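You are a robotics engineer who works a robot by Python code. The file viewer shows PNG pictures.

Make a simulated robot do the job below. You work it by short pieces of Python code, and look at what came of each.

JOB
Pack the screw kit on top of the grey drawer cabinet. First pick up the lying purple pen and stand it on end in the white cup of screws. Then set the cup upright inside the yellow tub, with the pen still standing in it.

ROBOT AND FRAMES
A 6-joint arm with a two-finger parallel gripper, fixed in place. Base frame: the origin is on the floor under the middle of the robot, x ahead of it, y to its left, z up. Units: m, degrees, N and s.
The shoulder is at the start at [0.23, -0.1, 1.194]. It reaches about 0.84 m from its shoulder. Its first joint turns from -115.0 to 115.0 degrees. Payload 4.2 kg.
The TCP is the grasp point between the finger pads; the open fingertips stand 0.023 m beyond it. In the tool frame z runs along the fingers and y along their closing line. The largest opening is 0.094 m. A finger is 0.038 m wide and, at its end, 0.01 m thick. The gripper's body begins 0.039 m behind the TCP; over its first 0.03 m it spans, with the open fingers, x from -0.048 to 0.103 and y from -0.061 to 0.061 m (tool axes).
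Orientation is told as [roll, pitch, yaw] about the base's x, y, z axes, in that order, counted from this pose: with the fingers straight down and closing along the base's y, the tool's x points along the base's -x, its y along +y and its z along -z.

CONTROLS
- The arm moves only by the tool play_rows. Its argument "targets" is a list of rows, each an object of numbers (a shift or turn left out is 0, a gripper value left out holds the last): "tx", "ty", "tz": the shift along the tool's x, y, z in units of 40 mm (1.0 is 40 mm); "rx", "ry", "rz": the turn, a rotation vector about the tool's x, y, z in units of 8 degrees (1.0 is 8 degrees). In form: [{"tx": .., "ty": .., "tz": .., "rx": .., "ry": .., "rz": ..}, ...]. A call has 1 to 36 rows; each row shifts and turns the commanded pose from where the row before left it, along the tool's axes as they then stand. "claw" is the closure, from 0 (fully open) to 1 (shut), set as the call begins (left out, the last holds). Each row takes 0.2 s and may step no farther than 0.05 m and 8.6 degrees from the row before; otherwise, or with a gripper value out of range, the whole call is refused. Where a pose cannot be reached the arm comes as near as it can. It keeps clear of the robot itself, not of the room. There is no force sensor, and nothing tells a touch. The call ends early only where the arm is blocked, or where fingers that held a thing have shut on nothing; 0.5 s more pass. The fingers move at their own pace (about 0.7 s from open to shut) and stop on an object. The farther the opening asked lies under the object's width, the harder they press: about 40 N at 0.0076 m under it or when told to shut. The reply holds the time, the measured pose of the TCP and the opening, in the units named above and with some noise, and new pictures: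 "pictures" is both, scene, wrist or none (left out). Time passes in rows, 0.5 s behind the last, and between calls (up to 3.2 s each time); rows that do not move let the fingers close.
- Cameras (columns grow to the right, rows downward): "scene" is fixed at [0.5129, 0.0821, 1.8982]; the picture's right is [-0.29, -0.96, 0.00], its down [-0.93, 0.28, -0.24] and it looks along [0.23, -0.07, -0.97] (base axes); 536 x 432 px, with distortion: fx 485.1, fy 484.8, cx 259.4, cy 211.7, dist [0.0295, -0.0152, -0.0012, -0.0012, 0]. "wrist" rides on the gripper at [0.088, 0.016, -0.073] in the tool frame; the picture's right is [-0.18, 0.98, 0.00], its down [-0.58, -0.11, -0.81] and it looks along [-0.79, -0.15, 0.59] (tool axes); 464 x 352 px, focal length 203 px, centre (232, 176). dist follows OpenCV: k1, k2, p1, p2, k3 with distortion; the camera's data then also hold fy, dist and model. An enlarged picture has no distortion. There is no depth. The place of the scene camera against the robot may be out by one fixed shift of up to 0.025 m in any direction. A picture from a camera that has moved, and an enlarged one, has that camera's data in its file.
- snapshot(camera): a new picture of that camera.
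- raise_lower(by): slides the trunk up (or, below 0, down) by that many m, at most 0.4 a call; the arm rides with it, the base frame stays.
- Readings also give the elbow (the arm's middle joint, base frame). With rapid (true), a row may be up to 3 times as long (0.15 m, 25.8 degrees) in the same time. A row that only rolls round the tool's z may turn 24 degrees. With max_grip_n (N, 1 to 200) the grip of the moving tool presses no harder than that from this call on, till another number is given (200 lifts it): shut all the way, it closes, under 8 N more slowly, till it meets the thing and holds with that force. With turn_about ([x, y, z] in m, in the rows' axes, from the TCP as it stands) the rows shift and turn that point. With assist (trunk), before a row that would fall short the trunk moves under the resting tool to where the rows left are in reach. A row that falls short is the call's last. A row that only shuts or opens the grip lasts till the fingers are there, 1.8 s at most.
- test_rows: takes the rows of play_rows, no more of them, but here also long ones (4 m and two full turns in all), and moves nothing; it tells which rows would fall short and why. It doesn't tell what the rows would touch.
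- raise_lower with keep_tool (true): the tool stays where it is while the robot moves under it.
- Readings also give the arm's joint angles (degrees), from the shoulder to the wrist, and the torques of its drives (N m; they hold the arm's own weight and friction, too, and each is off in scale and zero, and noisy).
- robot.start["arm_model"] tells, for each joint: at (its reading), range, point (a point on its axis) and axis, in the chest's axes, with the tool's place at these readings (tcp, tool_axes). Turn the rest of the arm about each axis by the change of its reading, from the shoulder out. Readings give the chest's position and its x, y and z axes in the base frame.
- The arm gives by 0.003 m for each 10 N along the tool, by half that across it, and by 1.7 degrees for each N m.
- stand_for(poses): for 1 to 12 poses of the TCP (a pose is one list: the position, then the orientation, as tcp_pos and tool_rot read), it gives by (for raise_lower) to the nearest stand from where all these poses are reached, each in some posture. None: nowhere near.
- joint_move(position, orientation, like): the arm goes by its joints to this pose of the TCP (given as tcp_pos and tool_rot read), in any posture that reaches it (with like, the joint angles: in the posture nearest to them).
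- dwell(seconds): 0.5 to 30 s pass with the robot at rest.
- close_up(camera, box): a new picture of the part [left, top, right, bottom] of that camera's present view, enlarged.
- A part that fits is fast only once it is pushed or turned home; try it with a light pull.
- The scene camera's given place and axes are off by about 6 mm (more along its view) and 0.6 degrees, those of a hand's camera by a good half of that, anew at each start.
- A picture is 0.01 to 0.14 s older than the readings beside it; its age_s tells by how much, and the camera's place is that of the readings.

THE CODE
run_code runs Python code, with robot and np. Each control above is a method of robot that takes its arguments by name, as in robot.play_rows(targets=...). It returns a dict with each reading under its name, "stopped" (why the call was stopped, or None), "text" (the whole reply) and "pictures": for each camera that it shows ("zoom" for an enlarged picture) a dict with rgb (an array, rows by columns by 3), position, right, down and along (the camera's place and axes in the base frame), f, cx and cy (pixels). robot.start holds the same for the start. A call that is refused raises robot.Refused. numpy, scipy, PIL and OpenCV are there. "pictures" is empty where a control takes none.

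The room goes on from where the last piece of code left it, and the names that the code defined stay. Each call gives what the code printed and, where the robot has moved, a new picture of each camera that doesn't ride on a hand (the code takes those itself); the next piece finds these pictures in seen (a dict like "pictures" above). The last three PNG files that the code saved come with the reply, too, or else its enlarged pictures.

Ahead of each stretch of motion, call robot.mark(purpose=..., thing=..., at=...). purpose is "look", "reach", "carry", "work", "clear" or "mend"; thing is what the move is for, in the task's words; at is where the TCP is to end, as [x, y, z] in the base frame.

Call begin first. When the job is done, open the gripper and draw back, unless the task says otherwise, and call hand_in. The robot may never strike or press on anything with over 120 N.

Request:
begin()

```text
The code runs in /workdir/runs/start0.
clock: 0.0
tcp_pos: [0.5003, 0.0343, 1.1809]
tool_rot: [0.0, 0.0, 0.0]
finger_gap: 0.0941
joint angles: [-26.5, 2.3, 0.0, 130.4, 0.0, 47.3, 26.5]
joint torques: [-0.81, -8.67, 1.32, -6.93, 0.01, 0.02, -0.17]
elbow: [0.2763, -0.0745, 1.5415]
trunk travel left (down, up): [-0.789, 0.201]
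chest position: [0.2296, -0.0007, 1.1929]
chest axes: [[1.0, -0.0002, 0.0], [0.0002, 1.0, 0.0], [0.0, 0.0, 1.0]]
at 0 s; pictures: scene
```

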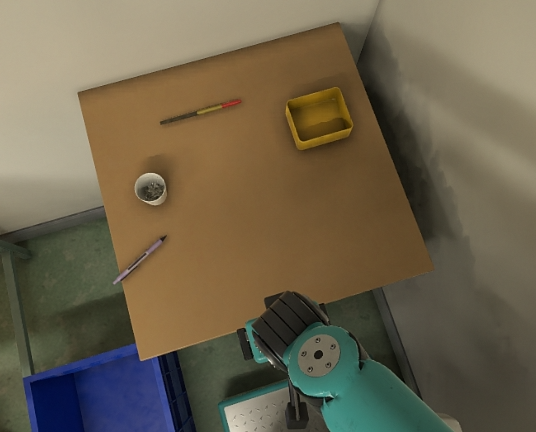

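```python
import numpy as np, json
from PIL import Image
st=robot.start
for k,v in st.items():
    if k not in('pictures',): print(k, v)
for c,p in st['pictures'].items():
    print(c,{k:v for k,v in p.items() if k!='rgb'})
def save(p,name): Image.fromarray(np.asarray(p['rgb']).astype(np.uint8)).save(name)
def meta(p): return {k:v for k,v in p.items() if k!='rgb'}
r=robot.close_up(camera='scene',box=[95,215,185,300]); zpen=r['pictures']['zoom']; save(zpen,'zpen.png'); print(meta(zpen),zpen['rgb'].shape)
r=robot.close_up(camera='scene',box=[110,150,190,220]); zcup=r['pictures']['zoom']; save(zcup,'zcup.png'); print(meta(zcup),zcup['rgb'].shape)
r=robot.snapshot(camera='wrist'); w0=r['pictures']['wrist']; save(w0,'w0.png'); print(meta(w0))
```

```text
stopped None
text clock: 0.0
tcp_pos: [0.5003, 0.0343, 1.1809]
tool_rot: [0.0, 0.0, 0.0]
finger_gap: 0.0941
joint angles: [-26.5, 2.3, 0.0, 130.4, 0.0, 47.3, 26.5]
joint torques: [-0.81, -8.67, 1.32, -6.93, 0.01, 0.02, -0.17]
elbow: [0.2763, -0.0745, 1.5415]
trunk travel left (down, up): [-0.789, 0.201]
chest position: [0.2296, -0.0007, 1.1929]
chest axes: [[1.0, -0.0002, 0.0], [0.0002, 1.0, 0.0], [0.0, 0.0, 1.0]]
clock 0.0
tcp_pos [0.5003, 0.0343, 1.1809]
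tool_rot [0.0, 0.0, 0.0]
finger_gap 0.0941
joint angles [-26.5, 2.3, 0.0, 130.4, 0.0, 47.3, 26.5]
joint torques [-0.81, -8.67, 1.32, -6.93, 0.01, 0.02, -0.17]
elbow [0.2763, -0.0745, 1.5415]
trunk travel left (down, up) [-0.789, 0.201]
chest position [0.2296, -0.0007, 1.1929]
chest axes [[1.0, -0.0002, 0.0], [0.0002, 1.0, 0.0], [0.0, 0.0, 1.0]]
arm_model {'at': [-26.51, 2.31, 0.0, 130.42, 0.0, 47.27, 26.52], 'range': [[-112.0, 112.0], [-18.0, 155.0], [0.0, 0.0], [2.0, 147.0], [-84.0, 84.0], [-115.0, 115.0], [-172.0, 172.0]], 'point': [[0.0, -0.1, -0.0999], [-0.0001, -0.1, 0.0001], [0.0037, -0.0981, 0.1049], [0.0452, -0.0774, 0.3481], [0.2213, 0.0105, 0.2161], [0.2713, 0.0354, 0.1645], [0.2713, 0.0354, 0.0945]], 'axis': [[0.0, 0.0, -1.0], [-0.4463, 0.8949, -0.0001], [0.0, 0.0, 0.0], [-0.4463, 0.8949, -0.0001], [-0.6072, -0.3028, -0.7346], [-0.4463, 0.8949, 0.0], [0.0, 0.0, -1.0]], 'slides': [False, False, False, False, False, False, False], 'tcp': [0.2713, 0.0354, -0.0125], 'tool_axes': [[-1.0, 0.0001, 0.0], [0.0001, 1.0, 0.0], [0.0, 0.0, -1.0]]}
scene {'position': array([0.5129, 0.0821, 1.8982]), 'right': array([-0.2875, -0.9578,  0.    ]), 'down': array([-0.9298,  0.2791, -0.2402]), 'along': array([ 0.23  , -0.069 , -0.9707]), 'f': 485.1, 'cx': 259.4, 'cy': 211.7, 'fy': 484.8, 'dist': array([ 0.0295, -0.0152, -0.0012, -0.0012,  0.    ]), 'model': 'radial', 'age_s': 0.142}
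wrist {'position': array([0.4136, 0.0517, 1.2543]), 'right': array([ 0.1834,  0.983 , -0.    ]), 'down': array([ 0.5808, -0.1084,  0.8067]), 'along': array([ 0.7931, -0.1481, -0.5909]), 'f': 202.8, 'cx': 232.0, 'cy': 176.0, 'age_s': 0.117}
{'position': array([0.5129, 0.0821, 1.8982]), 'right': array([-0.2875, -0.9578,  0.    ]), 'down': array([-0.9298,  0.2791, -0.2402]), 'along': array([ 0.23  , -0.069 , -0.9707]), 'f': 2478.1, 'cx': 875.7, 'cy': -16.9, 'age_s': 0.142} (434, 536, 3)
{'position': array([0.5129, 0.0821, 1.8982]), 'right': array([-0.2875, -0.9578,  0.    ]), 'down': array([-0.9298,  0.2791, -0.2402]), 'along': array([ 0.23  , -0.069 , -0.9707]), 'f': 3008.7, 'cx': 944.5, 'cy': 382.3, 'age_s': 0.142} (434, 536, 3)
{'position': array([0.4136, 0.0517, 1.2543]), 'right': array([ 0.1834,  0.983 , -0.    ]), 'down': array([ 0.5808, -0.1084,  0.8067]), 'along': array([ 0.7931, -0.1481, -0.5909]), 'f': 202.8, 'cx': 232.0, 'cy': 176.0, 'age_s': 0.117}
at 0 s; pictures: zpen.png, zcup.png, w0.png
```

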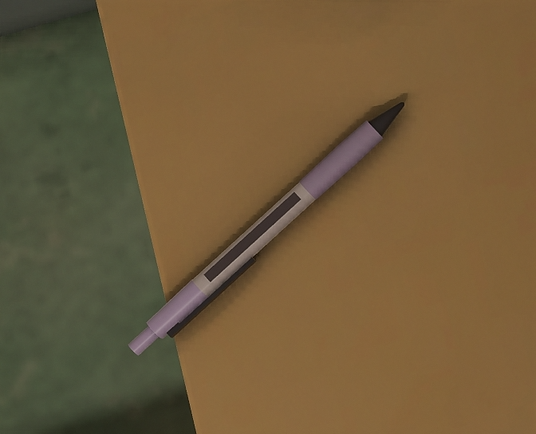

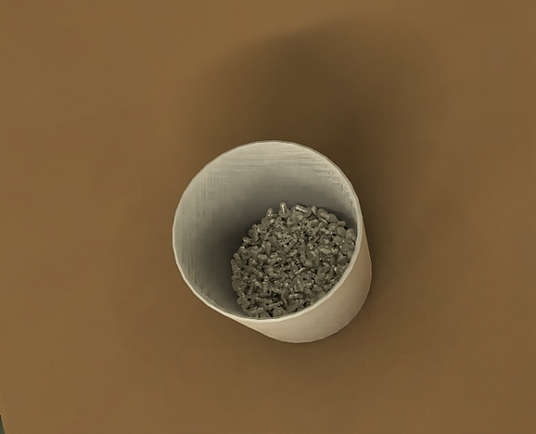

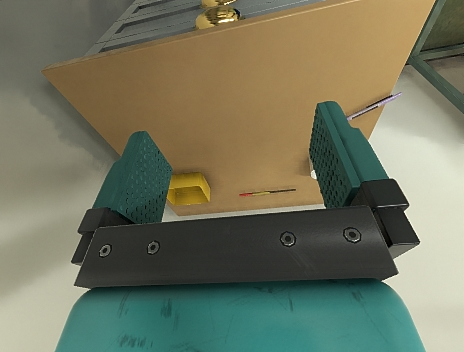

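```python
def zoom(cam,box,name=None):
    r=robot.close_up(camera=cam,box=[int(b) for b in box]); p=r['pictures']['zoom']
    if name: save(p,name)
    return p
ztub=zoom('scene',[275,75,370,160],'ztub.png'); print(meta(ztub),ztub['rgb'].shape)
wpen=zoom('wrist',[335,75,415,135],'wpen.png'); print(meta(wpen),wpen['rgb'].shape)
wtub=zoom('wrist',[155,130,325,250],'wtub.png'); print(meta(wtub),wtub['rgb'].shape)
```

```text
{'position': array([0.5129, 0.0821, 1.8982]), 'right': array([-0.2875, -0.9578,  0.    ]), 'down': array([-0.9298,  0.2791, -0.2402]), 'along': array([ 0.23  , -0.069 , -0.9707]), 'f': 2482.9, 'cx': -54.8, 'cy': 698.0, 'age_s': 0.142} (434, 536, 3)
{'position': array([0.4136, 0.0517, 1.2543]), 'right': array([ 0.1834,  0.983 , -0.    ]), 'down': array([ 0.5808, -0.1084,  0.8067]), 'along': array([ 0.7931, -0.1481, -0.5909]), 'f': 1176.4, 'cx': -597.4, 'cy': 587.8, 'age_s': 0.117} (352, 464, 3)
{'position': array([0.4136, 0.0517, 1.2543]), 'right': array([ 0.1834,  0.983 , -0.    ]), 'down': array([ 0.5808, -0.1084,  0.8067]), 'along': array([ 0.7931, -0.1481, -0.5909]), 'f': 553.6, 'cx': 210.2, 'cy': 137.8, 'age_s': 0.117} (352, 464, 3)
at 0 s; pictures: ztub.png, wpen.png, wtub.png
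```

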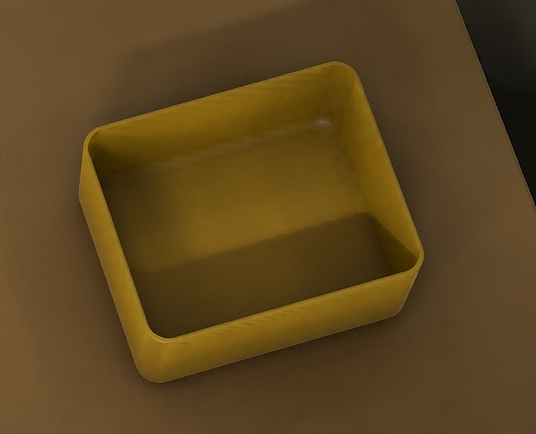

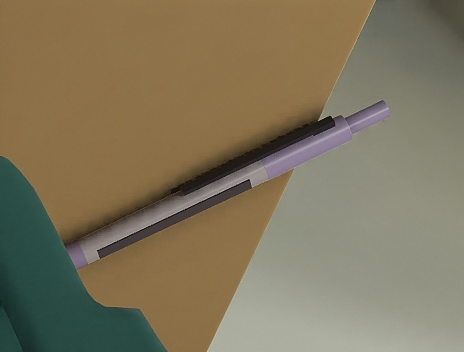

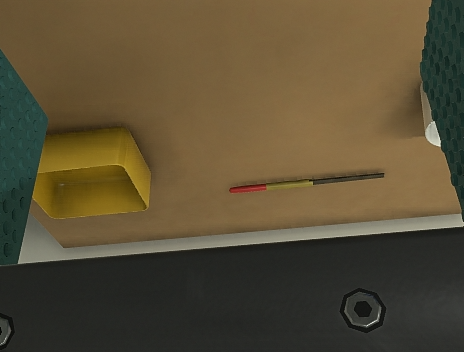

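```python
import cv2
from scipy.spatial.transform import Rotation as Rot
sc0=st['pictures']['scene']
def ray(p,u,v):
    fy=p.get('fy',p['f'])
    if 'dist' in p and p['dist'] is not None:
        K=np.array([[p['f'],0,p['cx']],[0,fy,p['cy']],[0,0,1]])
        x,y=cv2.undistortPoints(np.array([[[u,v]]],float),K,np.array(p['dist'],float))[0,0]
    else: x,y=(u-p['cx'])/p['f'],(v-p['cy'])/fy
    d=x*np.array(p['right'])+y*np.array(p['down'])+np.array(p['along'])
    return np.array(p['position'],float),d/np.linalg.norm(d)
def onz(p,u,v,z):
    o,d=ray(p,u,v); return o+d*(z-o[2])/d[2]
def proj(p,X):
    X=np.atleast_2d(X)-np.array(p['position']); R=np.array([p['right'],p['down'],p['along']])
    c=X@R.T; x,y=c[:,0]/c[:,2],c[:,1]/c[:,2]
    if 'dist' in p and p['dist'] is not None:
        k1,k2,p1,p2,k3=p['dist']; r2=x*x+y*y; s=1+k1*r2+k2*r2**2
        x,y=x*s+2*p1*x*y+p2*(r2+2*x*x), y*s+p1*(r2+2*y*y)+2*p2*x*y
    return np.stack([p['f']*x+p['cx'],p.get('fy',p['f'])*y+p['cy']],1)
def tri(*obs):
    A=np.zeros((3,3));b=np.zeros(3);rs=[ray(*o) for o in obs]
    for o,d in rs:
        M=np.eye(3)-np.outer(d,d);A+=M;b+=M@o
    X=np.linalg.solve(A,b)
    return X.round(4),[round(float(np.linalg.norm(np.cross(X-o,d))),4) for o,d in rs]
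print('button',tri((zpen,133,349),(wpen,387,109)))
print('label end',tri((zpen,207,278),(wpen,250,184)))
print('label end2',tri((zpen,298,196),(wpen,99,254)))
print('red tip',tri((sc0,241.5,101.5),(wtub,229,190)))
print('grey end',tri((sc0,160.5,123),(wtub,384,175.5)))
print('corner near right',tri((sc0,435,270),(w0,42,69)))
print('corner far right',tri((sc0,339,22),(wtub,63,247)))
print('tub rim near left',tri((ztub,156,339),(wtub,122,165)))
print('tub rim far left',tri((ztub,87,133),(wtub,148,208)))
for z in (0.88,0.9,0.92):
  print(z,[onz(sc0,*c,z).round(3) for c in [(78,93),(339,22),(435,270),(140,360)]])
```

```text
button (array([0.6943, 0.34  , 0.8886]), [0.003, 0.003])
label end (array([0.7129, 0.3028, 0.894 ]), [0.0037, 0.0037])
label end2 (array([0.7346, 0.2589, 0.8951]), [0.0041, 0.0041])
red tip (array([ 1.0053, -0.0293,  0.8978]), [0.0055, 0.0055])
grey end (array([1.0092, 0.1586, 0.8952]), [0.0044, 0.0044])
corner near right (array([ 0.5254, -0.3   ,  0.8996]), [0.0023, 0.0023])
corner far right (array([ 1.1364, -0.3057,  0.8915]), [0.0046, 0.0046])
tub rim near left (array([ 0.8573, -0.1166,  0.9464]), [0.005, 0.005])
tub rim far left (array([ 0.9558, -0.1179,  0.9416]), [0.0046, 0.0046])
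0.88 [array([1.141, 0.326, 0.88 ]), array([ 1.145, -0.306,  0.88 ]), array([ 0.528, -0.306,  0.88 ]), array([0.529, 0.327, 0.88 ])]
0.9 [array([1.129, 0.321, 0.9  ]), array([ 1.133, -0.298,  0.9  ]), array([ 0.527, -0.299,  0.9  ]), array([0.529, 0.322, 0.9  ])]
0.92 [array([1.116, 0.317, 0.92 ]), array([ 1.12, -0.29,  0.92]), array([ 0.527, -0.291,  0.92 ]), array([0.529, 0.317, 0.92 ])]
at 0 s; pictures: none, as the robot has not moved
```

```python
wfl=zoom('wrist',[65,115,215,255],'wfl.png'); print(meta(wfl))
wfr=zoom('wrist',[285,90,435,255],'wfr.png'); print(meta(wfr))
zg=zoom('scene',[220,270,380,400],'zg.png'); print(meta(zg))
```

```text
{'position': array([0.4136, 0.0517, 1.2543]), 'right': array([ 0.1834,  0.983 , -0.    ]), 'down': array([ 0.5808, -0.1084,  0.8067]), 'along': array([ 0.7931, -0.1481, -0.5909]), 'f': 510.0, 'cx': 463.3, 'cy': 153.4, 'age_s': 0.117}
{'position': array([0.4136, 0.0517, 1.2543]), 'right': array([ 0.1834,  0.983 , -0.    ]), 'down': array([ 0.5808, -0.1084,  0.8067]), 'along': array([ 0.7931, -0.1481, -0.5909]), 'f': 432.7, 'cx': -30.9, 'cy': 183.5, 'age_s': 0.117}
{'position': array([0.5129, 0.0821, 1.8982]), 'right': array([-0.2875, -0.9578,  0.    ]), 'down': array([-0.9298,  0.2791, -0.2402]), 'along': array([ 0.23  , -0.069 , -0.9707]), 'f': 1623.7, 'cx': 132.1, 'cy': -195.1, 'age_s': 0.142}
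at 0 s; pictures: wfl.png, wfr.png, zg.png
```

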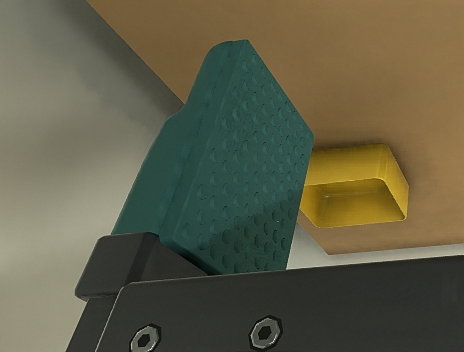

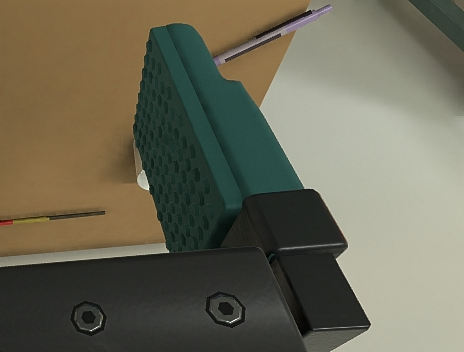

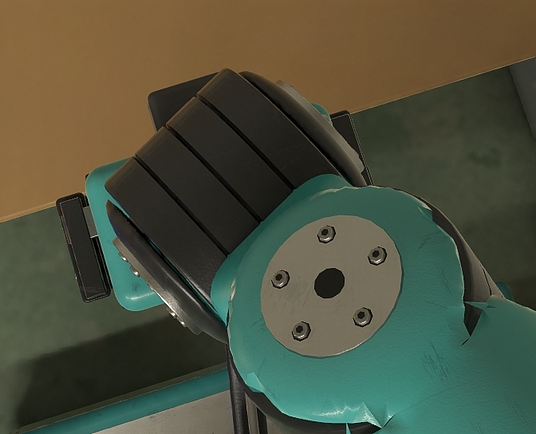

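```python
from scipy.optimize import least_squares
R0=np.array([[-1,0,0],[0,1,0],[0,0,-1.]])
def Rof(rpy): return Rot.from_euler('xyz',rpy,degrees=True).as_matrix()@R0
def rpyof(R): return Rot.from_matrix(R@R0.T).as_euler('xyz',degrees=True)
P=np.array(st['tcp_pos']);R=Rof(st['tool_rot'])
def tool_on_y(p,u,v,y,P,R):
    o,d=ray(p,u,v); o=R.T@(o-P); d=R.T@d
    return (o+d*(y-o[1])/d[1]).round(4)
for uv in [(247,40),(315,137),(286,268),(172,240)]: print('L',tool_on_y(wfl,*uv,-0.047,P,R))
for uv in [(151,28),(134,135),(168,250),(224,220)]: print('R',tool_on_y(wfr,*uv,0.047,P,R))
# cup fit
rim=[(173,232),(180,197),(205,167),(240,146),(275,140),(310,148),(340,171),(358,200),(363,230),(356,262),(335,292),(300,314),(262,322),(225,314),(195,293),(178,263)]
bot=[(372,268),(368,293),(354,317),(330,335),(300,343),(278,340)]
scr=[(232,275),(238,248),(255,224),(280,208),(310,206),(338,217),(240,305)]
def circ(p,pts,z):
    X=np.array([onz(p,*q,z)[:2] for q in pts])
    s=least_squares(lambda c:np.linalg.norm(X-c[:2],axis=1)-c[2],[*X.mean(0),0.03]); return s.x.round(4),np.abs(s.fun).max().round(4)
print('bottom',circ(zcup,bot,0.89))
for z in (0.95,0.96,0.97,0.98,0.99): print('rim',z,circ(zcup,rim,z))
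for z in (0.90,0.91,0.92,0.93): print('screws',z,circ(zcup,scr,z))
for n,uv in dict(button=(133,349),bodyend=(154,331),tip=(404,103),cone=(375,128)).items(): print(n,onz(zpen,*uv,0.895).round(4))
print('pen width',np.linalg.norm(onz(zpen,301,183,0.895)-onz(zpen,316,200,0.895)))
for z in (0.945,0.955): print([onz(ztub,*uv,z).round(3) for uv in [(79,131),(350,57),(427,268),(154,346)]])
print([onz(ztub,*uv,0.89).round(3) for uv in [(146,387),(402,313),(78,200)]])
```

```text
L [ 0.0169 -0.047   0.0183]
L [-0.0212 -0.047   0.0189]
L [-0.021  -0.047  -0.0221]
L [ 0.0171 -0.047  -0.0332]
R [0.0223 0.047  0.0123]
R [-0.0123  0.047   0.0111]
R [-0.013   0.047  -0.0253]
R [ 0.02    0.047  -0.0367]
bottom (array([0.8535, 0.214 , 0.0248]), np.float64(0.0001))
rim 0.95 (array([0.8508, 0.213 , 0.0311]), np.float64(0.0006))
rim 0.96 (array([0.8472, 0.2117, 0.0308]), np.float64(0.0006))
rim 0.97 (array([0.8437, 0.2103, 0.0305]), np.float64(0.0006))
rim 0.98 (array([0.8401, 0.2089, 0.0301]), np.float64(0.0005))
rim 0.99 (array([0.8365, 0.2075, 0.0298]), np.float64(0.0005))
screws 0.9 (array([0.8518, 0.213 , 0.023 ]), np.float64(0.0005))
screws 0.91 (array([0.8484, 0.2117, 0.0228]), np.float64(0.0005))
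screws 0.92 (array([0.845 , 0.2104, 0.0226]), np.float64(0.0004))
screws 0.93 (array([0.8416, 0.2091, 0.0223]), np.float64(0.0004))
button [0.6912 0.3406 0.895 ]
bodyend [0.6959 0.3309 0.895 ]
tip [0.7577 0.2116 0.895 ]
cone [0.751  0.2256 0.895 ]
pen width 0.009568507426048698
[array([ 0.957, -0.11 ,  0.945]), array([ 0.957, -0.23 ,  0.945]), array([ 0.857, -0.229,  0.945]), array([ 0.857, -0.11 ,  0.945])]
[array([ 0.952, -0.108,  0.955]), array([ 0.952, -0.226,  0.955]), array([ 0.853, -0.226,  0.955]), array([ 0.853, -0.108,  0.955])]
[array([ 0.859, -0.112,  0.89 ]), array([ 0.86 , -0.229,  0.89 ]), array([ 0.951, -0.11 ,  0.89 ])]
at 0 s; pictures: none, as the robot has not moved
```

```python
def show(p,box,s,name,pts=None,lines=None,gain=1.0):
    im=np.clip(np.asarray(p['rgb']).astype(float)*gain,0,255).astype(np.uint8)[box[1]:box[3],box[0]:box[2]]
    im=cv2.resize(im,None,fx=s,fy=s,interpolation=cv2.INTER_CUBIC)
    f=lambda q:(int(round((q[0]-box[0]+.5)*s-.5)),int(round((q[1]-box[1]+.5)*s-.5)))
    if pts is not None:
        for q in pts: cv2.circle(im,f(q),2,(255,0,0),-1)
    if lines is not None:
        for L in lines:
            for a,b in zip(L[:-1],L[1:]): cv2.line(im,f(a),f(b),(0,255,0),1,cv2.LINE_AA)
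    Image.fromarray(im).save(name)
show(zcup,[160,125,390,355],4,'a.png',pts=rim+bot,gain=1.4)
```

```text
at 0 s; pictures: a.png
```

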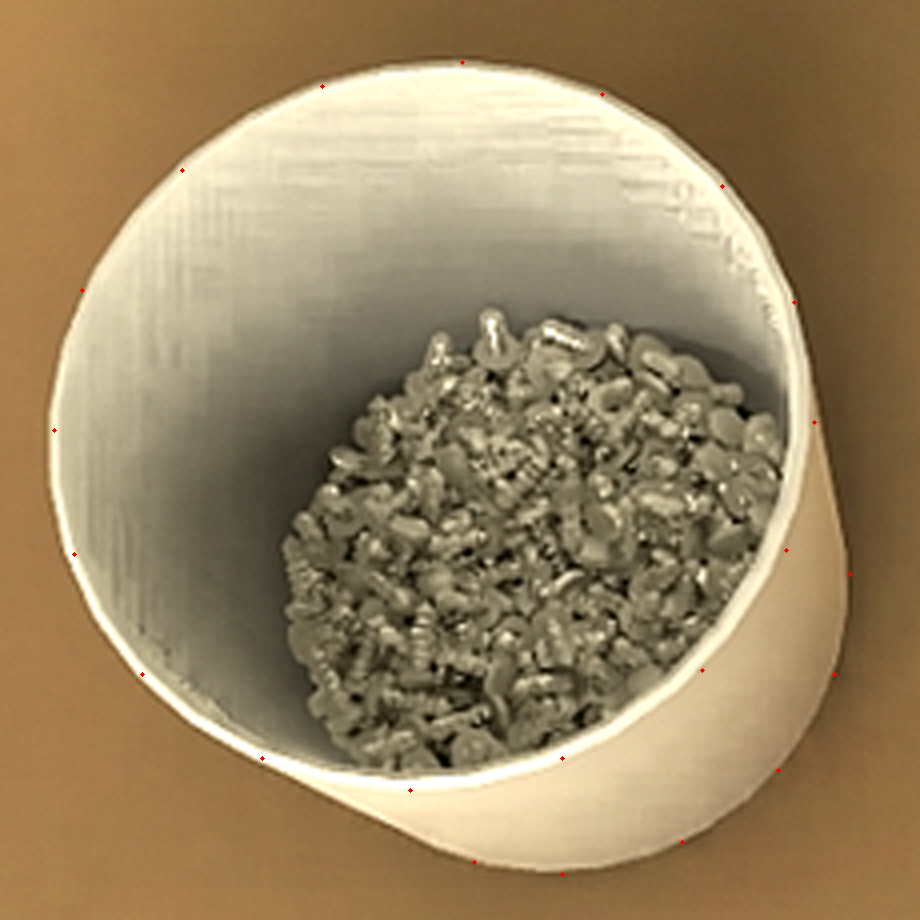

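```python
am=st['arm_model']; chest=np.array(st['chest position'])
def fk(q,chest=chest):
    T=np.eye(4)
    for i in range(7):
        ax=np.array(am['axis'][i],float)
        if np.linalg.norm(ax)<.5: continue
        ax/=np.linalg.norm(ax); pt=np.array(am['point'][i])
        Ri=Rot.from_rotvec(ax*np.radians(q[i]-am['at'][i])).as_matrix()
        Ti=np.eye(4);Ti[:3,:3]=Ri;Ti[:3,3]=pt-Ri@pt;T=T@Ti
    return T[:3,:3]@np.array(am['tcp'])+T[:3,3]+chest, T[:3,:3]@R0
def ik(P,R,q0,chest=chest):
    def f(q):
        p,r=fk(q,chest); return np.r_[(p-P)*1000,Rot.from_matrix(r@R.T).as_rotvec()*300,(q-q0)*0.01]
    s=least_squares(f,np.array(q0,float)); return s.x.round(1),np.abs(s.fun[:6]).max().round(2)
SH=np.array([0.2296,-0.1007])
def azim(P): return np.degrees(np.arctan2(P[1]-SH[1],P[0]-SH[0]))
def Rz(a): return Rot.from_euler('z',a,degrees=True).as_matrix()
def Ry(a): return Rot.from_euler('y',a,degrees=True).as_matrix()
def Rrad(P,tau,roll=0): return Rz(azim(P))@Ry(-tau)@Rz(roll)@R0
def rows_from(P,R,poses):
    rows=[]
    for p,r in poses:
        t=R.T@(p-P)/0.04; w=np.degrees(Rot.from_matrix(R.T@r).as_rotvec())/8
        rows.append(dict(tx=float(t[0]),ty=float(t[1]),tz=float(t[2]),rx=float(w[0]),ry=float(w[1]),rz=float(w[2]))); P,R=p,r
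    return rows
def rowstat(rows):
    a=np.array([[r[k] for k in('tx','ty','tz','rx','ry','rz')] for r in rows])
    return len(rows),(np.linalg.norm(a[:,:3],axis=1).max()*.04).round(4),(np.linalg.norm(a[:,3:],axis=1).max()*8).round(2)
def ease(n,a=0.3):
    t=(np.arange(n*20)+.5)/(n*20); v=np.minimum(1,np.minimum(t,1-t)/a); v=np.sin(v*np.pi/2)**2 if a>=.5 else v
    s=np.cumsum(v); return (s/s[-1])[19::20]
def bez(pts,s):
    pts=[np.array(p,float) for p in pts]
    while len(pts)>1: pts=[a*(1-s)+b*s for a,b in zip(pts[:-1],pts[1:])]
    return pts[0]
q0=np.array(am['at'])
for n,P_,R_ in [('pen',[.706,.311,.914],Rz(117.3)@R0),('ins',[.871,.223,1.013],Rrad([.871,.223],76)),('cup',[.853,.214,.947],Rrad([.853,.214],38)),('tub',[.907,-.17,.95],Rrad([.907,-.17],38)),('tubup',[.907,-.17,1.04],Rrad([.907,-.17],38))]:
    print(n,ik(np.array(P_),R_,q0),rpyof(R_).round(1))
Ps=np.array(st['tcp_pos']);Rs=R0.copy()
camt=Rs.T@(w0['position']-Ps); camR=np.array([w0['right'],w0['down'],w0['along']])@Rs
print(camt,camR)
def wcam(P,R):
    A=camR@R.T; return dict(position=P+R@camt,right=A[0],down=A[1],along=A[2],f=202.8,cx=232,cy=176)
for P_,y in [([.64,.21,1.14],50),([.64,.21,1.15],35),([.66,.24,1.14],45),([.62,.18,1.15],40),([.66,.22,1.15],55)]:
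    print(P_,y,proj(wcam(np.array(P_),Rz(y)@R0),[[.853,.214,.945],[.853,.214,.89],[.691,.34,.895],[.758,.212,.895]]).round().tolist())
print(robot.test_rows(targets=rows_from(Ps,Rs,[(np.array([.64,.21,1.14]),Rz(45)@R0),(np.array([.706,.311,.98]),Rz(117.3)@R0),(np.array([.706,.311,.912]),Rz(117.3)@R0)]))['text'])
```

```text
pen (array([-40.8,  78.1,   0. ,  45. ,  -0. ,  57. , -76.5]), np.float64(0.01)) [  0.    0.  117.3]
ins (array([-26.8,  68.3,  -0. ,  76.6,  -0. , -40.9,   0. ]), np.float64(0.0)) [  0.  -76.   26.8]
cup (array([-26.8,  70.3,  -0. ,  63.9,  -0. ,   7.8,   0. ]), np.float64(0.0)) [ -0.  -38.   26.8]
tub (array([ 5.8, 67.2,  0. , 70.6, -0. ,  4.2,  0. ]), np.float64(0.0)) [ -0.  -38.   -5.8]
tubup (array([ 5.8, 56.8, -0. , 73.8, -0. , 11.4,  0. ]), np.float64(0.0)) [ -0.  -38.   -5.8]
[ 0.0867  0.0174 -0.0734] [[-0.1834  0.983   0.    ]
 [-0.5808 -0.1084 -0.8067]
 [-0.7931 -0.1481  0.5909]]
[0.64, 0.21, 1.14] 50 [[158.0, 140.0], [164.0, 120.0], [270.0, 101.0], [187.0, 85.0]]
[0.64, 0.21, 1.15] 35 [[188.0, 147.0], [191.0, 128.0], [288.0, 86.0], [204.0, 91.0]]
[0.66, 0.24, 1.14] 45 [[155.0, 130.0], [161.0, 110.0], [272.0, 79.0], [180.0, 68.0]]
[0.62, 0.18, 1.15] 40 [[190.0, 155.0], [193.0, 136.0], [287.0, 107.0], [210.0, 104.0]]
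[0.66, 0.22, 1.15] 55 [[149.0, 121.0], [156.0, 102.0], [268.0, 89.0], [184.0, 64.0]]
every row is in reach
at 0 s; pictures: scene
```

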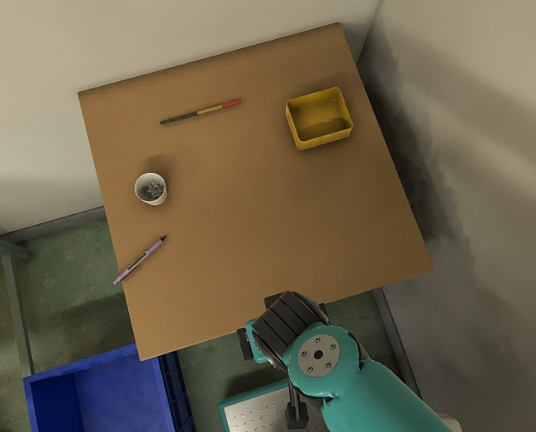

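```python
cmdP=np.array([0.5006,0.0345,1.1807]); cmdR=R0.copy()
log=[]
def go(poses,**kw):
    global cmdP,cmdR,last
    rows=rows_from(cmdP,cmdR,poses); print('rows',rowstat(rows))
    r=robot.play_rows(targets=rows,**kw); last=r; log.append(r)
    cmdP,cmdR=np.array(poses[-1][0]),np.array(poses[-1][1])
    print(r['text']); print('stopped',r['stopped'],'cmd',cmdP.round(4),rpyof(cmdR).round(2))
    return r
robot.mark(purpose='reach',thing='purple pen',at=[0.706,0.311,0.915])
W1=np.array([.668,.24,1.135])
poses=[(bez([cmdP,[.61,.16,1.18],W1],s),Rz(55*s)@R0) for s in ease(11)]
r1=go(poses,pictures='wrist'); w1=r1['pictures']['wrist']; save(w1,'w1.png')
def zoom_at(cam,ref,X,half,name=None):
    u,v=proj(ref,X)[0]; W,H=(464,352) if cam=='wrist' else (536,432)
    hx=half*W/H
    u=np.clip(u,hx,W-hx); v=np.clip(v,half,H-half)
    return zoom(cam,[u-hx,v-half,u+hx,v+half],name)
w1cup=zoom_at('wrist',w1,[.853,.214,.92],30,'w1cup.png')
w1pen=zoom_at('wrist',w1,[.724,.276,.895],45,'w1pen.png')
```

```text
rows (11, np.float64(0.0386), np.float64(7.14))
clock: 2.7
tcp_pos: [0.6681, 0.2392, 1.1335]
tool_rot: [0.0, 0.0, 55.0]
finger_gap: 0.0941
joint angles: [-37.8, 42.7, 0.0, 75.6, -0.3, 61.7, -17.1]
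joint torques: [-0.63, -22.69, 1.2, -7.67, -0.05, -0.07, -0.13]
elbow: [0.44, 0.0623, 1.4251]
joints allow a turn about the tool's z of: [190.0, -150.0]
trunk travel left (down, up): [-0.789, 0.201]
chest position: [0.2295, -0.0006, 1.1929]
chest axes: [[1.0, 0.0, 0.0], [0.0, 1.0, 0.0], [0.0, 0.0, 1.0]]
stopped None cmd [0.668 0.24  1.135] [ 0.  0. 55.]
at 3 s; pictures: scene, w1.png, w1cup.png, w1pen.png
```

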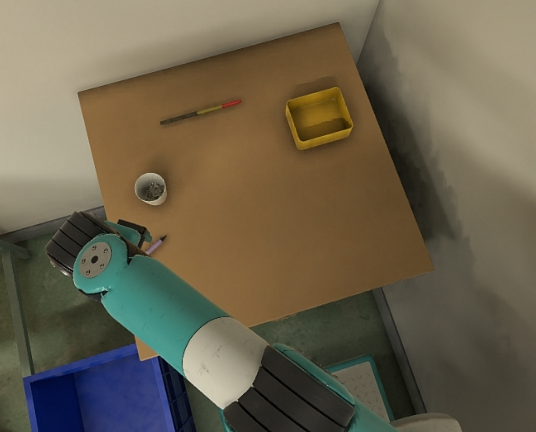

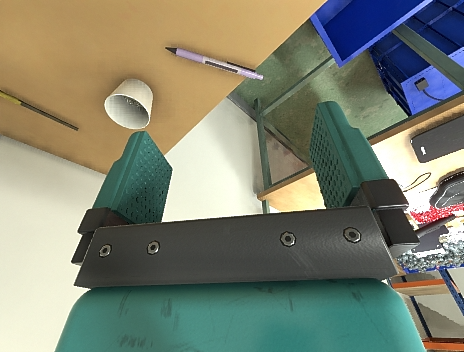

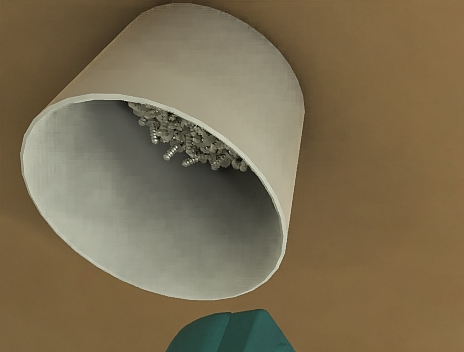

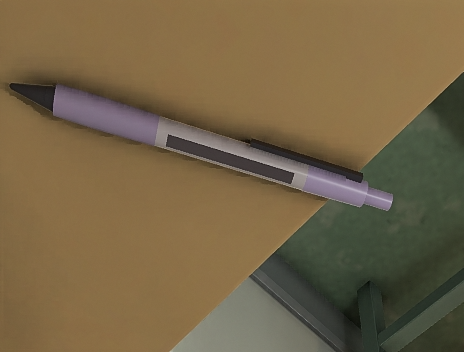

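```python
w1cup2=zoom('wrist',[89,74,168,134],'w1cup2.png')
w1lab=zoom('wrist',[190,40,269,100])
w1tip=zoom('wrist',[150,25,229,85])
w1file=zoom('wrist',[0,80,120,171])
show(w1lab,[0,60,464,280],2,'a.png'); show(w1cup2,[60,10,400,340],3,'b.png'); show(w1file,[0,0,464,352],2,'c.png')
```

```text
at 3 s; pictures: a.png, b.png, c.png
```

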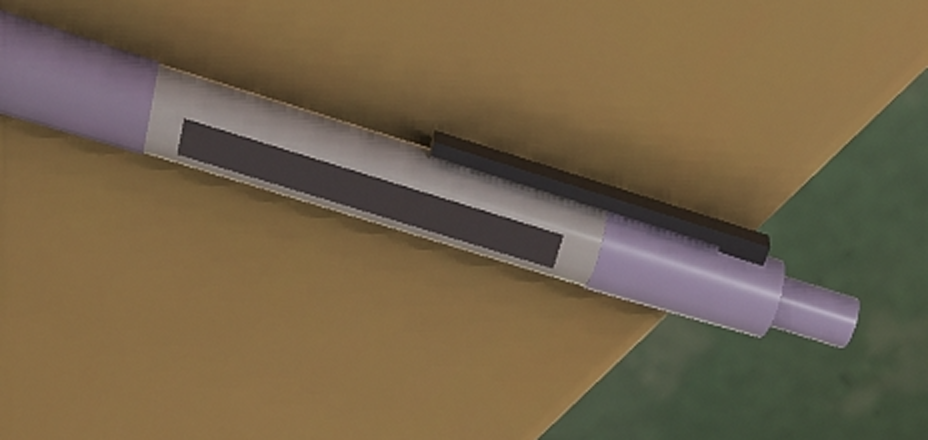

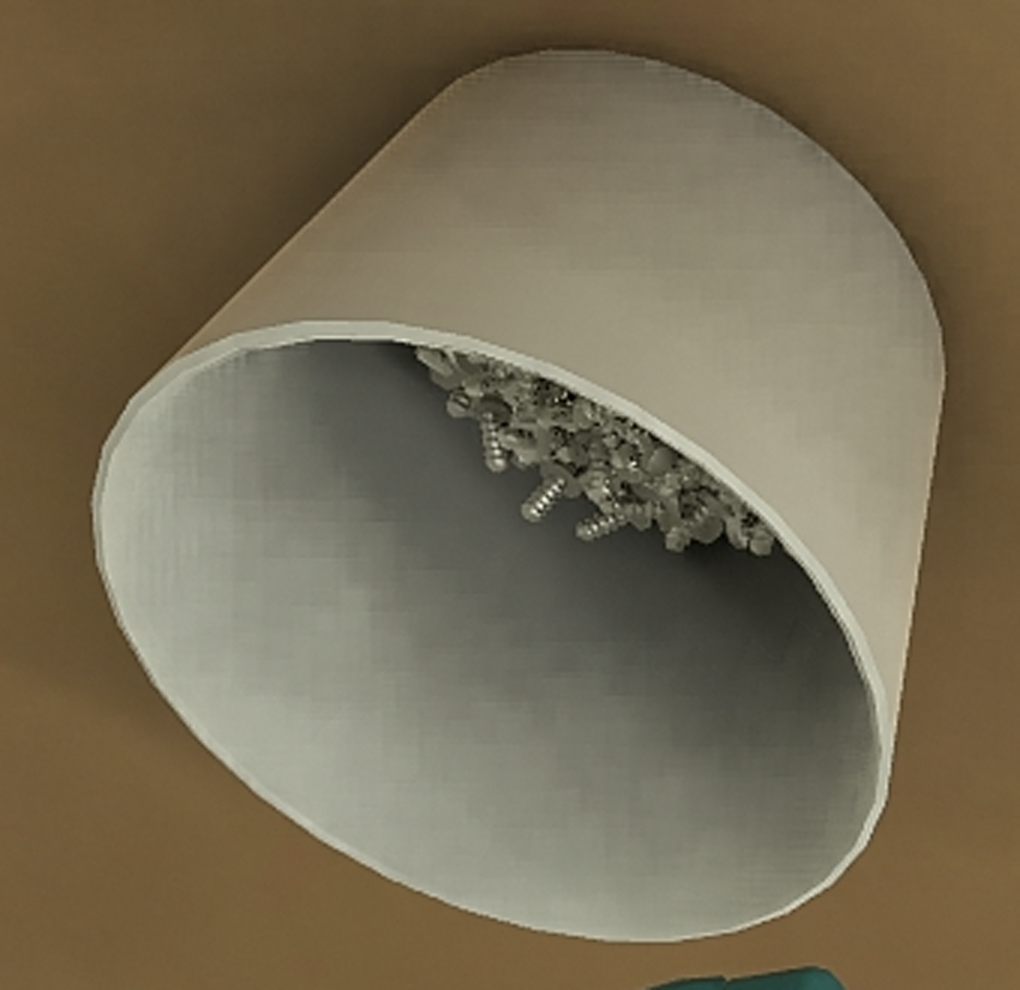

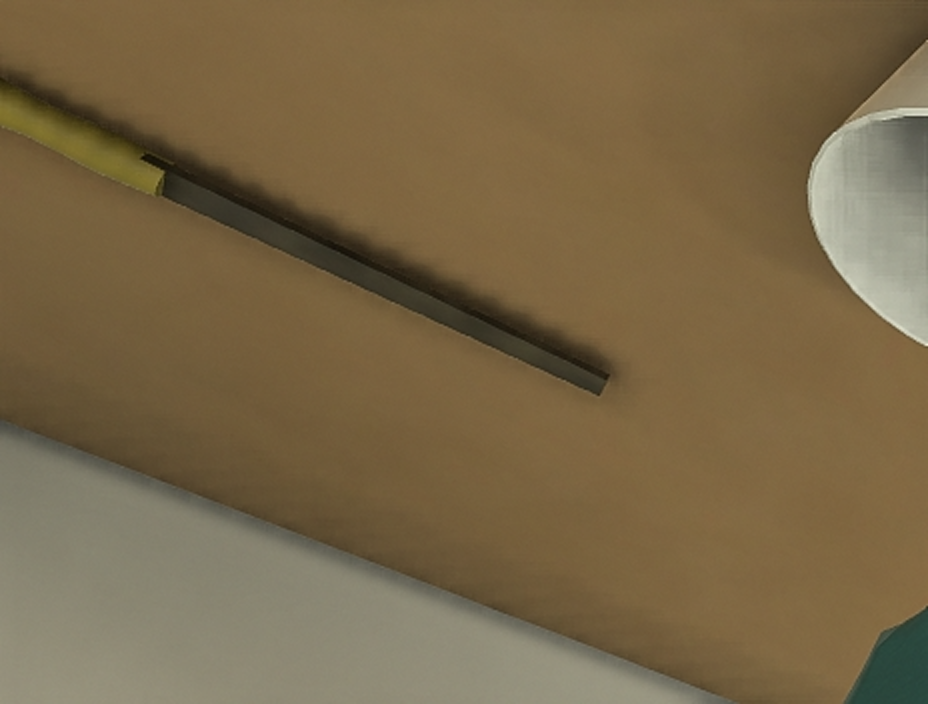

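```python
show(zpen,[120,90,420,370],3,'a.png',gain=1.5); show(wpen,[60,80,400,280],3,'b.png',gain=1.4); show(w1tip,[60,90,360,240],3,'c.png',gain=1.3)
```

```text
at 3 s; pictures: a.png, b.png, c.png
```

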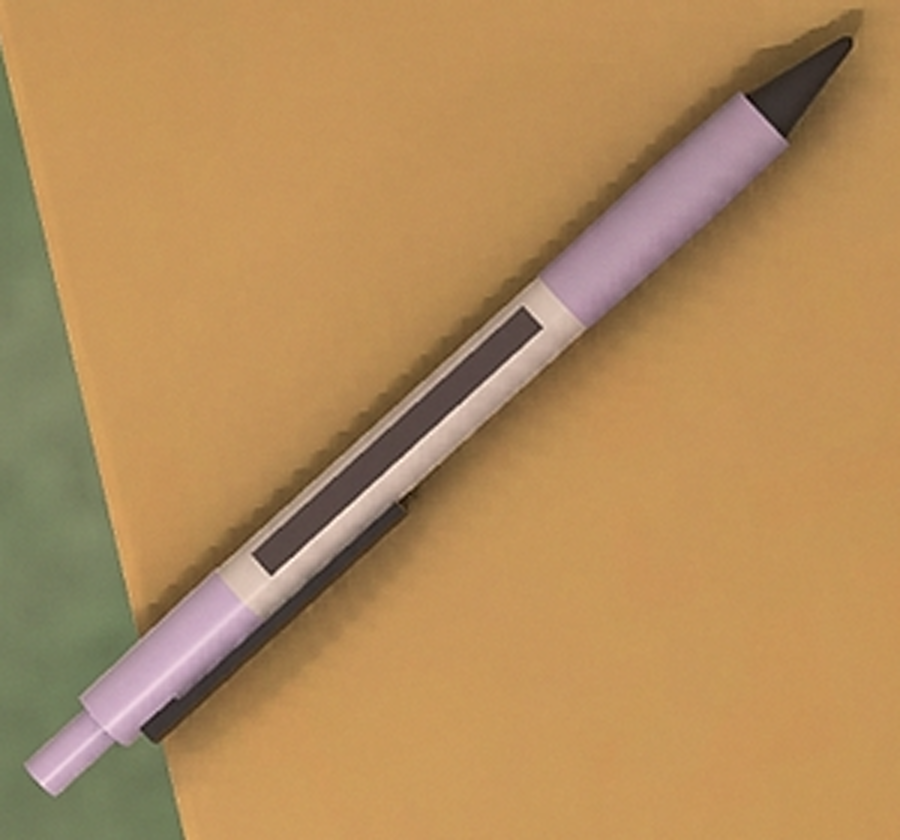

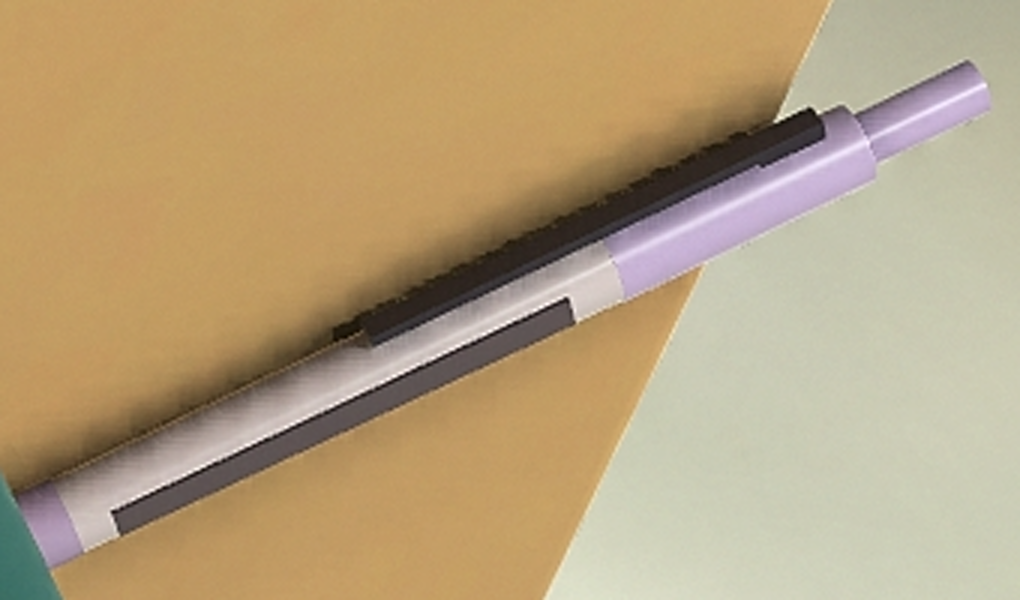

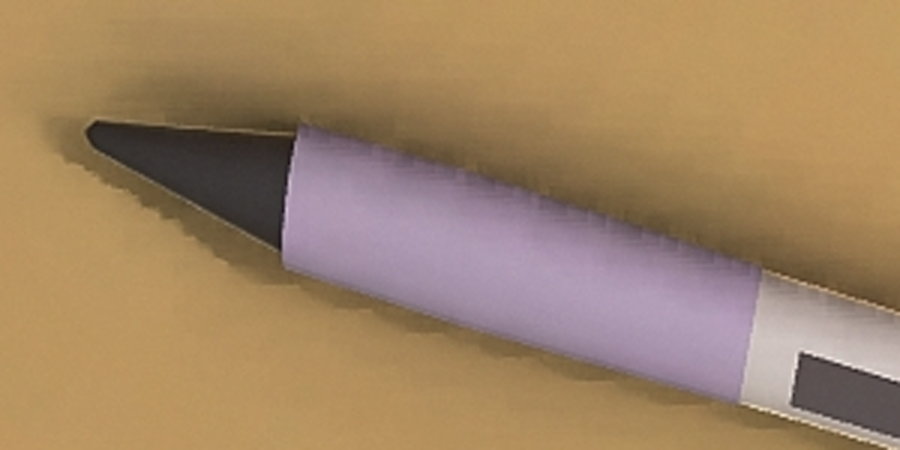

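```python
def un(q,box,s): return ((q[0]+.5)/s-.5+box[0],(q[1]+.5)/s-.5+box[1])
print(Rof(r1['tool_rot']).T@(w1['position']-np.array(r1['tcp_pos'])), w1['position'],w1lab['position'],w1cup2['position'])
views={'s':None,'w0':R0,'w1':Rof(r1['tool_rot'])}
obs=[]
def add(name,view,p,q): obs.append((name,view,p,q))
for n,q in dict(A=(543,327),B=(272,576),A2=(524,306),B2=(251,554),tip=(851,38),btn=(39,781)).items(): add(n,'s',zpen,un(q,(120,90),3))
for n,q in dict(A=(112,512),B=(569,297),btn=(982,84)).items(): add(n,'w0',wpen,un(q,(60,80),3))
for n,q in dict(A=(184,118),B=(563,236),A2=(178,154),B2=(554,268),btn=(851,323)).items(): add(n,'w1',w1lab,un(q,(0,60),2))
add('tip','w1',w1tip,un((86,133),(60,90),3))
add('fe','w1',w1file,un((604,386),(0,0),2)); add('fe','w0',wtub,(384,175.8)); add('fe','s',sc0,(160.5,122.8))
add('red','w0',wtub,(229,190)); add('red','s',sc0,(241.5,101.5))
add('c1','s',sc0,(435,270)); add('c1','w0',w0,(42,69.5))
add('c2','s',sc0,(339,22)); add('c2','w0',wtub,(63,247))
add('t1','s',ztub,(156,339)); add('t1','w0',wtub,(122,165))
add('t2','s',ztub,(87,133)); add('t2','w0',wtub,(148,208))
rim_s=[un(q,(160,125),4) for q in [(50,430),(83,291),(182,168),(322,82),(462,60),(602,93),(722,185),(794,303),(812,420),(780,550),(695,662),(558,752),(410,787),(262,758),(142,677),(72,555)]]
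bot_s=[un(q,(160,125),4) for q in [(848,600),(833,674),(776,768),(682,842),(562,872),(474,860)]]
rim_w=[un(q,(60,10),3) for q in [(93,505),(130,400),(230,337),(350,320),(480,345),(600,392),(720,465),(820,570),(877,680),(888,790),(835,882),(730,933),(640,942),(470,915),(320,840),(190,728),(115,610)]]
bot_w=[un(q,(60,10),3) for q in [(500,60),(570,48),(650,57),(720,82),(830,152),(900,235),(940,330)]]
circs=[('rim','s',zcup,rim_s),('bot','s',zcup,bot_s),('rim','w1',w1cup2,rim_w),('bot','w1',w1cup2,bot_w)]
def fix(p,view,x,Rt=None):
    p=dict(p); A=np.array([p['right'],p['down'],p['along']])
    if view=='s':
        dR=Rot.from_rotvec(x[9:12]).as_matrix(); dp=x[6:9]
    else:
        if Rt is None:
            Rt=views[view]; i=list(views).index(view)-1; e=x[18+6*i:24+6*i]
        else: e=np.zeros(6)
        dR=Rot.from_rotvec(Rt@x[3:6]+e[3:]).as_matrix(); dp=Rt@x[0:3]+e[:3]
    A=A@dR.T; p['right'],p['down'],p['along']=A; p['position']=np.array(p['position'])+dp
    return p
extra=[]
def solve():
    names=sorted({o[0] for o in obs}); nv=len(views)-1; k=18+6*nv
    X0=[tri(*[(o[2],*o[3]) for o in obs if o[0]==n])[0] for n in names]
    x0=np.r_[np.zeros(12),.853,.214,.89,.945,.025,.031,np.zeros(6*nv),np.ravel(X0)]
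    def f(x):
        r=[x[0:3]/.0035,x[3:6]/np.radians(.35),x[6:9]/.012,x[9:12]/np.radians(.6),x[18:k]/np.tile([.0004]*3+[np.radians(.06)]*3,nv)]
        Pt={n:x[k+3*i:k+3*i+3] for i,n in enumerate(names)}
        for n,v,p,q in obs:
            sg=0.7 if n in('A','B','A2','B2') else (3 if n in('t1','t2') else 1.0)
            r.append((proj(fix(p,v,x),Pt[n])[0]-q)/sg)
        for n,v,p,pts in circs:
            pf=fix(p,v,x); z,rr=(x[15],x[17]) if n=='rim' else (x[14],x[16])
            r.append(np.array([np.linalg.norm(onz(pf,*q,z)[:2]-x[12:14])-rr for q in pts])/.0004)
        r.append([(Pt['tip'][2]-x[14]-.0052)/.0006,(Pt['btn'][2]-x[14]-.0048)/.0006,(Pt['c1'][2]-x[14])/.001,(Pt['c2'][2]-x[14])/.001])
        for e in extra: r.append(e(x,Pt))
        return np.concatenate(r)
    s=least_squares(f,x0,x_scale=0.001); x=s.x; sd=np.sqrt(np.diag(np.linalg.inv(s.jac.T@s.jac)))
    np.set_printoptions(suppress=True,precision=4)
    print('cost',2*s.cost,len(s.fun)-len(x)); print('wrist',x[:3],sd[:3],np.degrees(x[3:6])); print('scene',x[6:9],np.degrees(x[9:12])); print('cup',x[12:18],sd[12:18])
    Pt={n:x[k+3*i:k+3*i+3] for i,n in enumerate(names)}
    for i,n in enumerate(names): print(n,Pt[n],sd[k+3*i:k+3*i+3])
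    return x,Pt
X,Pt=solve()
```

```text
[ 0.08769295  0.01697046 -0.0731    ] [0.6039 0.1771 1.2066] [0.6039 0.1771 1.2066] [0.6039 0.1771 1.2066]
cost 20.127777406341867 64
wrist [-0.0013  0.0009 -0.0007] [0.0016 0.0027 0.0034] [ 0.0694 -0.1176  0.0718]
scene [-0.0066 -0.0152 -0.0078] [ 0.1913 -0.3033  0.1832]
cup [0.8452 0.2007 0.9011 0.9551 0.0235 0.0308] [0.0048 0.0025 0.0053 0.0048 0.0004 0.0004]
A [0.7247 0.2466 0.9097] [0.0036 0.0019 0.0053]
A2 [0.7281 0.2484 0.9103] [0.0037 0.0019 0.0055]
B [0.7027 0.2887 0.9097] [0.0034 0.0018 0.0053]
B2 [0.7063 0.2907 0.9097] [0.0034 0.0019 0.0055]
btn [0.6857 0.3249 0.9056] [0.0032 0.0018 0.0053]
c1 [ 0.5268 -0.3049  0.9008] [0.0036 0.0064 0.0054]
c2 [ 1.1269 -0.3053  0.9008] [0.009  0.0074 0.0054]
fe [1.0004 0.1523 0.9038] [0.0071 0.0034 0.0057]
red [ 0.9982 -0.0335  0.9053] [0.0077 0.0047 0.0063]
t1 [ 0.8535 -0.1203  0.9514] [0.0059 0.0052 0.0071]
t2 [ 0.9503 -0.1215  0.9475] [0.0071 0.0055 0.0075]
tip [0.7519 0.1983 0.9062] [0.0039 0.0022 0.0053]
at 3 s; pictures: none, as the robot has not moved
```

```python
a=Pt['tip']-Pt['btn']; L=np.linalg.norm(a); a/=L; yaw=np.degrees(np.arctan2(a[1],a[0]))+180; print(L,yaw)
G=Pt['btn']+a*0.035; W2=np.array([G[0],G[1],0.962])
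robot.mark(purpose='reach',thing='purple pen',at=[float(G[0]),float(G[1]),0.925])
poses=[(bez([cmdP,[G[0],G[1],1.07],W2],s),Rz(55+(yaw-55)*s)@R0) for s in ease(12)]
r2=go(poses,claw=0.58,pictures='wrist'); w2=r2['pictures']['wrist']; save(w2,'w2.png')
w2pen=zoom('wrist',[140,10,340,162]); show(w2pen,[0,0,464,352],2,'a.png')
zg2=zoom('scene',[60,190,220,320],'zg2.png')
```

```text
0.1428408803218858 117.6193599420463
rows (12, np.float64(0.0229), np.float64(7.45))
clock: 5.6
tcp_pos: [0.7016, 0.2933, 0.9623]
tool_rot: [-0.1, 0.0, 117.7]
finger_gap: 0.0396
joint angles: [-39.8, 68.9, 0.0, 55.6, 0.0, 55.5, -77.9]
joint torques: [-0.86, -26.2, 1.28, -7.88, 0.12, 0.06, -0.12]
elbow: [0.4928, 0.1152, 1.2834]
joints allow a turn about the tool's z of: [250.0, -90.0]
trunk travel left (down, up): [-0.789, 0.201]
chest position: [0.2297, -0.0006, 1.1929]
chest axes: [[1.0, 0.0, -0.0002], [0.0, 1.0, 0.0], [0.0002, 0.0, 1.0]]
stopped None cmd [0.7019 0.2939 0.962 ] [  0.     0.   117.62]
at 6 s; pictures: scene, w2.png, a.png, zg2.png
```

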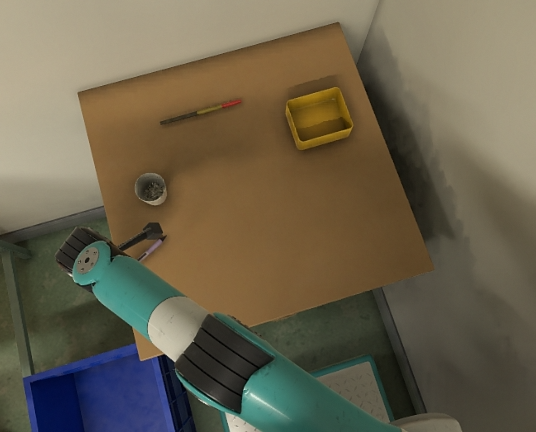

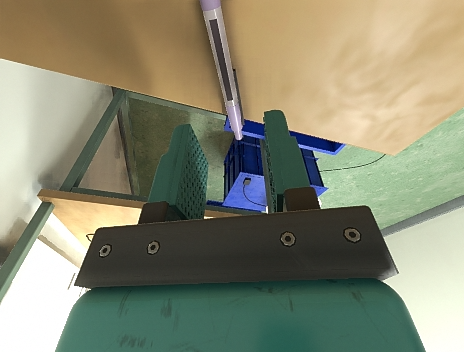

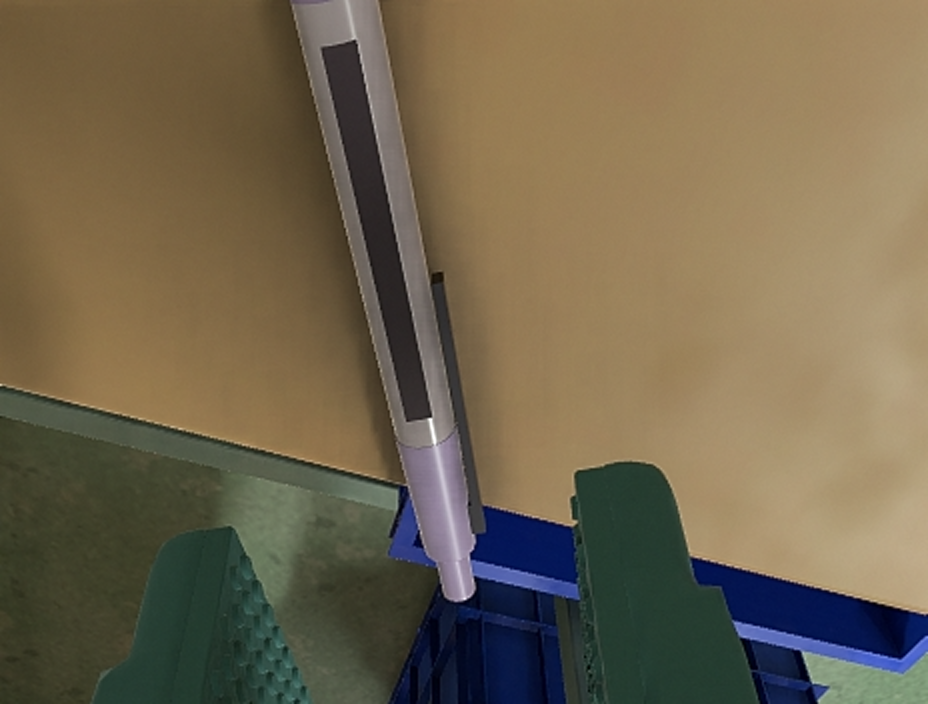

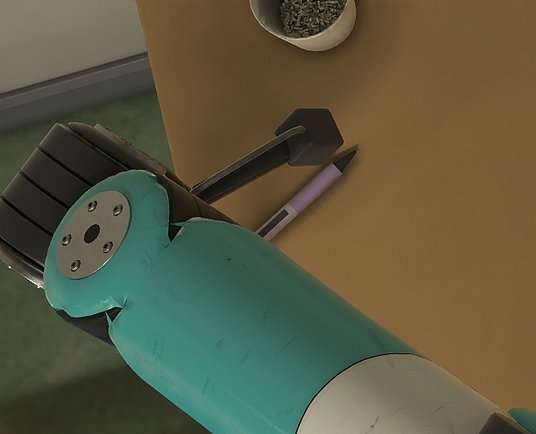

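```python
views['w2']=Rof(r2['tool_rot'])
for n,q in dict(A=(356.5,40),B=(431,418),A2=(321,46),B2=(407,422)).items(): add(n,'w2',w2pen,un(q,(0,0),2))
X,Pt=solve()
w2f=zoom('wrist',[150,100,310,221]); show(w2f,[0,0,464,352],2,'a.png',gain=1.8)
show(wfl,[130,20,340,290],3,'b.png',gain=1.8); show(wfr,[110,10,320,280],3,'c.png',gain=1.8)
```

```text
cost 23.625620541464244 72
wrist [-0.0013  0.0009 -0.0006] [0.0011 0.001  0.0034] [ 0.0691 -0.1169  0.0655]
scene [-0.0065 -0.0154 -0.0076] [ 0.2014 -0.2924  0.1795]
cup [0.8453 0.2007 0.901  0.955  0.0235 0.0308] [0.0014 0.0013 0.0037 0.0036 0.0004 0.0002]
A [0.7246 0.2466 0.9097] [0.0009 0.0009 0.0036]
A2 [0.7283 0.2484 0.9097] [0.0009 0.0009 0.0037]
B [0.7029 0.2889 0.9093] [0.0008 0.0008 0.0036]
B2 [0.7063 0.2908 0.9095] [0.0008 0.0008 0.0036]
btn [0.6857 0.325  0.9055] [0.0009 0.0009 0.0037]
c1 [ 0.5268 -0.305   0.9007] [0.0024 0.003  0.0038]
c2 [ 1.127  -0.3054  0.9007] [0.0047 0.0037 0.0038]
fe [1.0004 0.1523 0.9038] [0.0035 0.0019 0.0043]
red [ 0.9983 -0.0335  0.9052] [0.0044 0.0023 0.0049]
t1 [ 0.8535 -0.1204  0.9514] [0.0033 0.0026 0.0063]
t2 [ 0.9504 -0.1216  0.9475] [0.004  0.0028 0.0067]
tip [0.7519 0.1983 0.9061] [0.0011 0.001  0.0037]
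at 6 s; pictures: a.png, b.png, c.png
```

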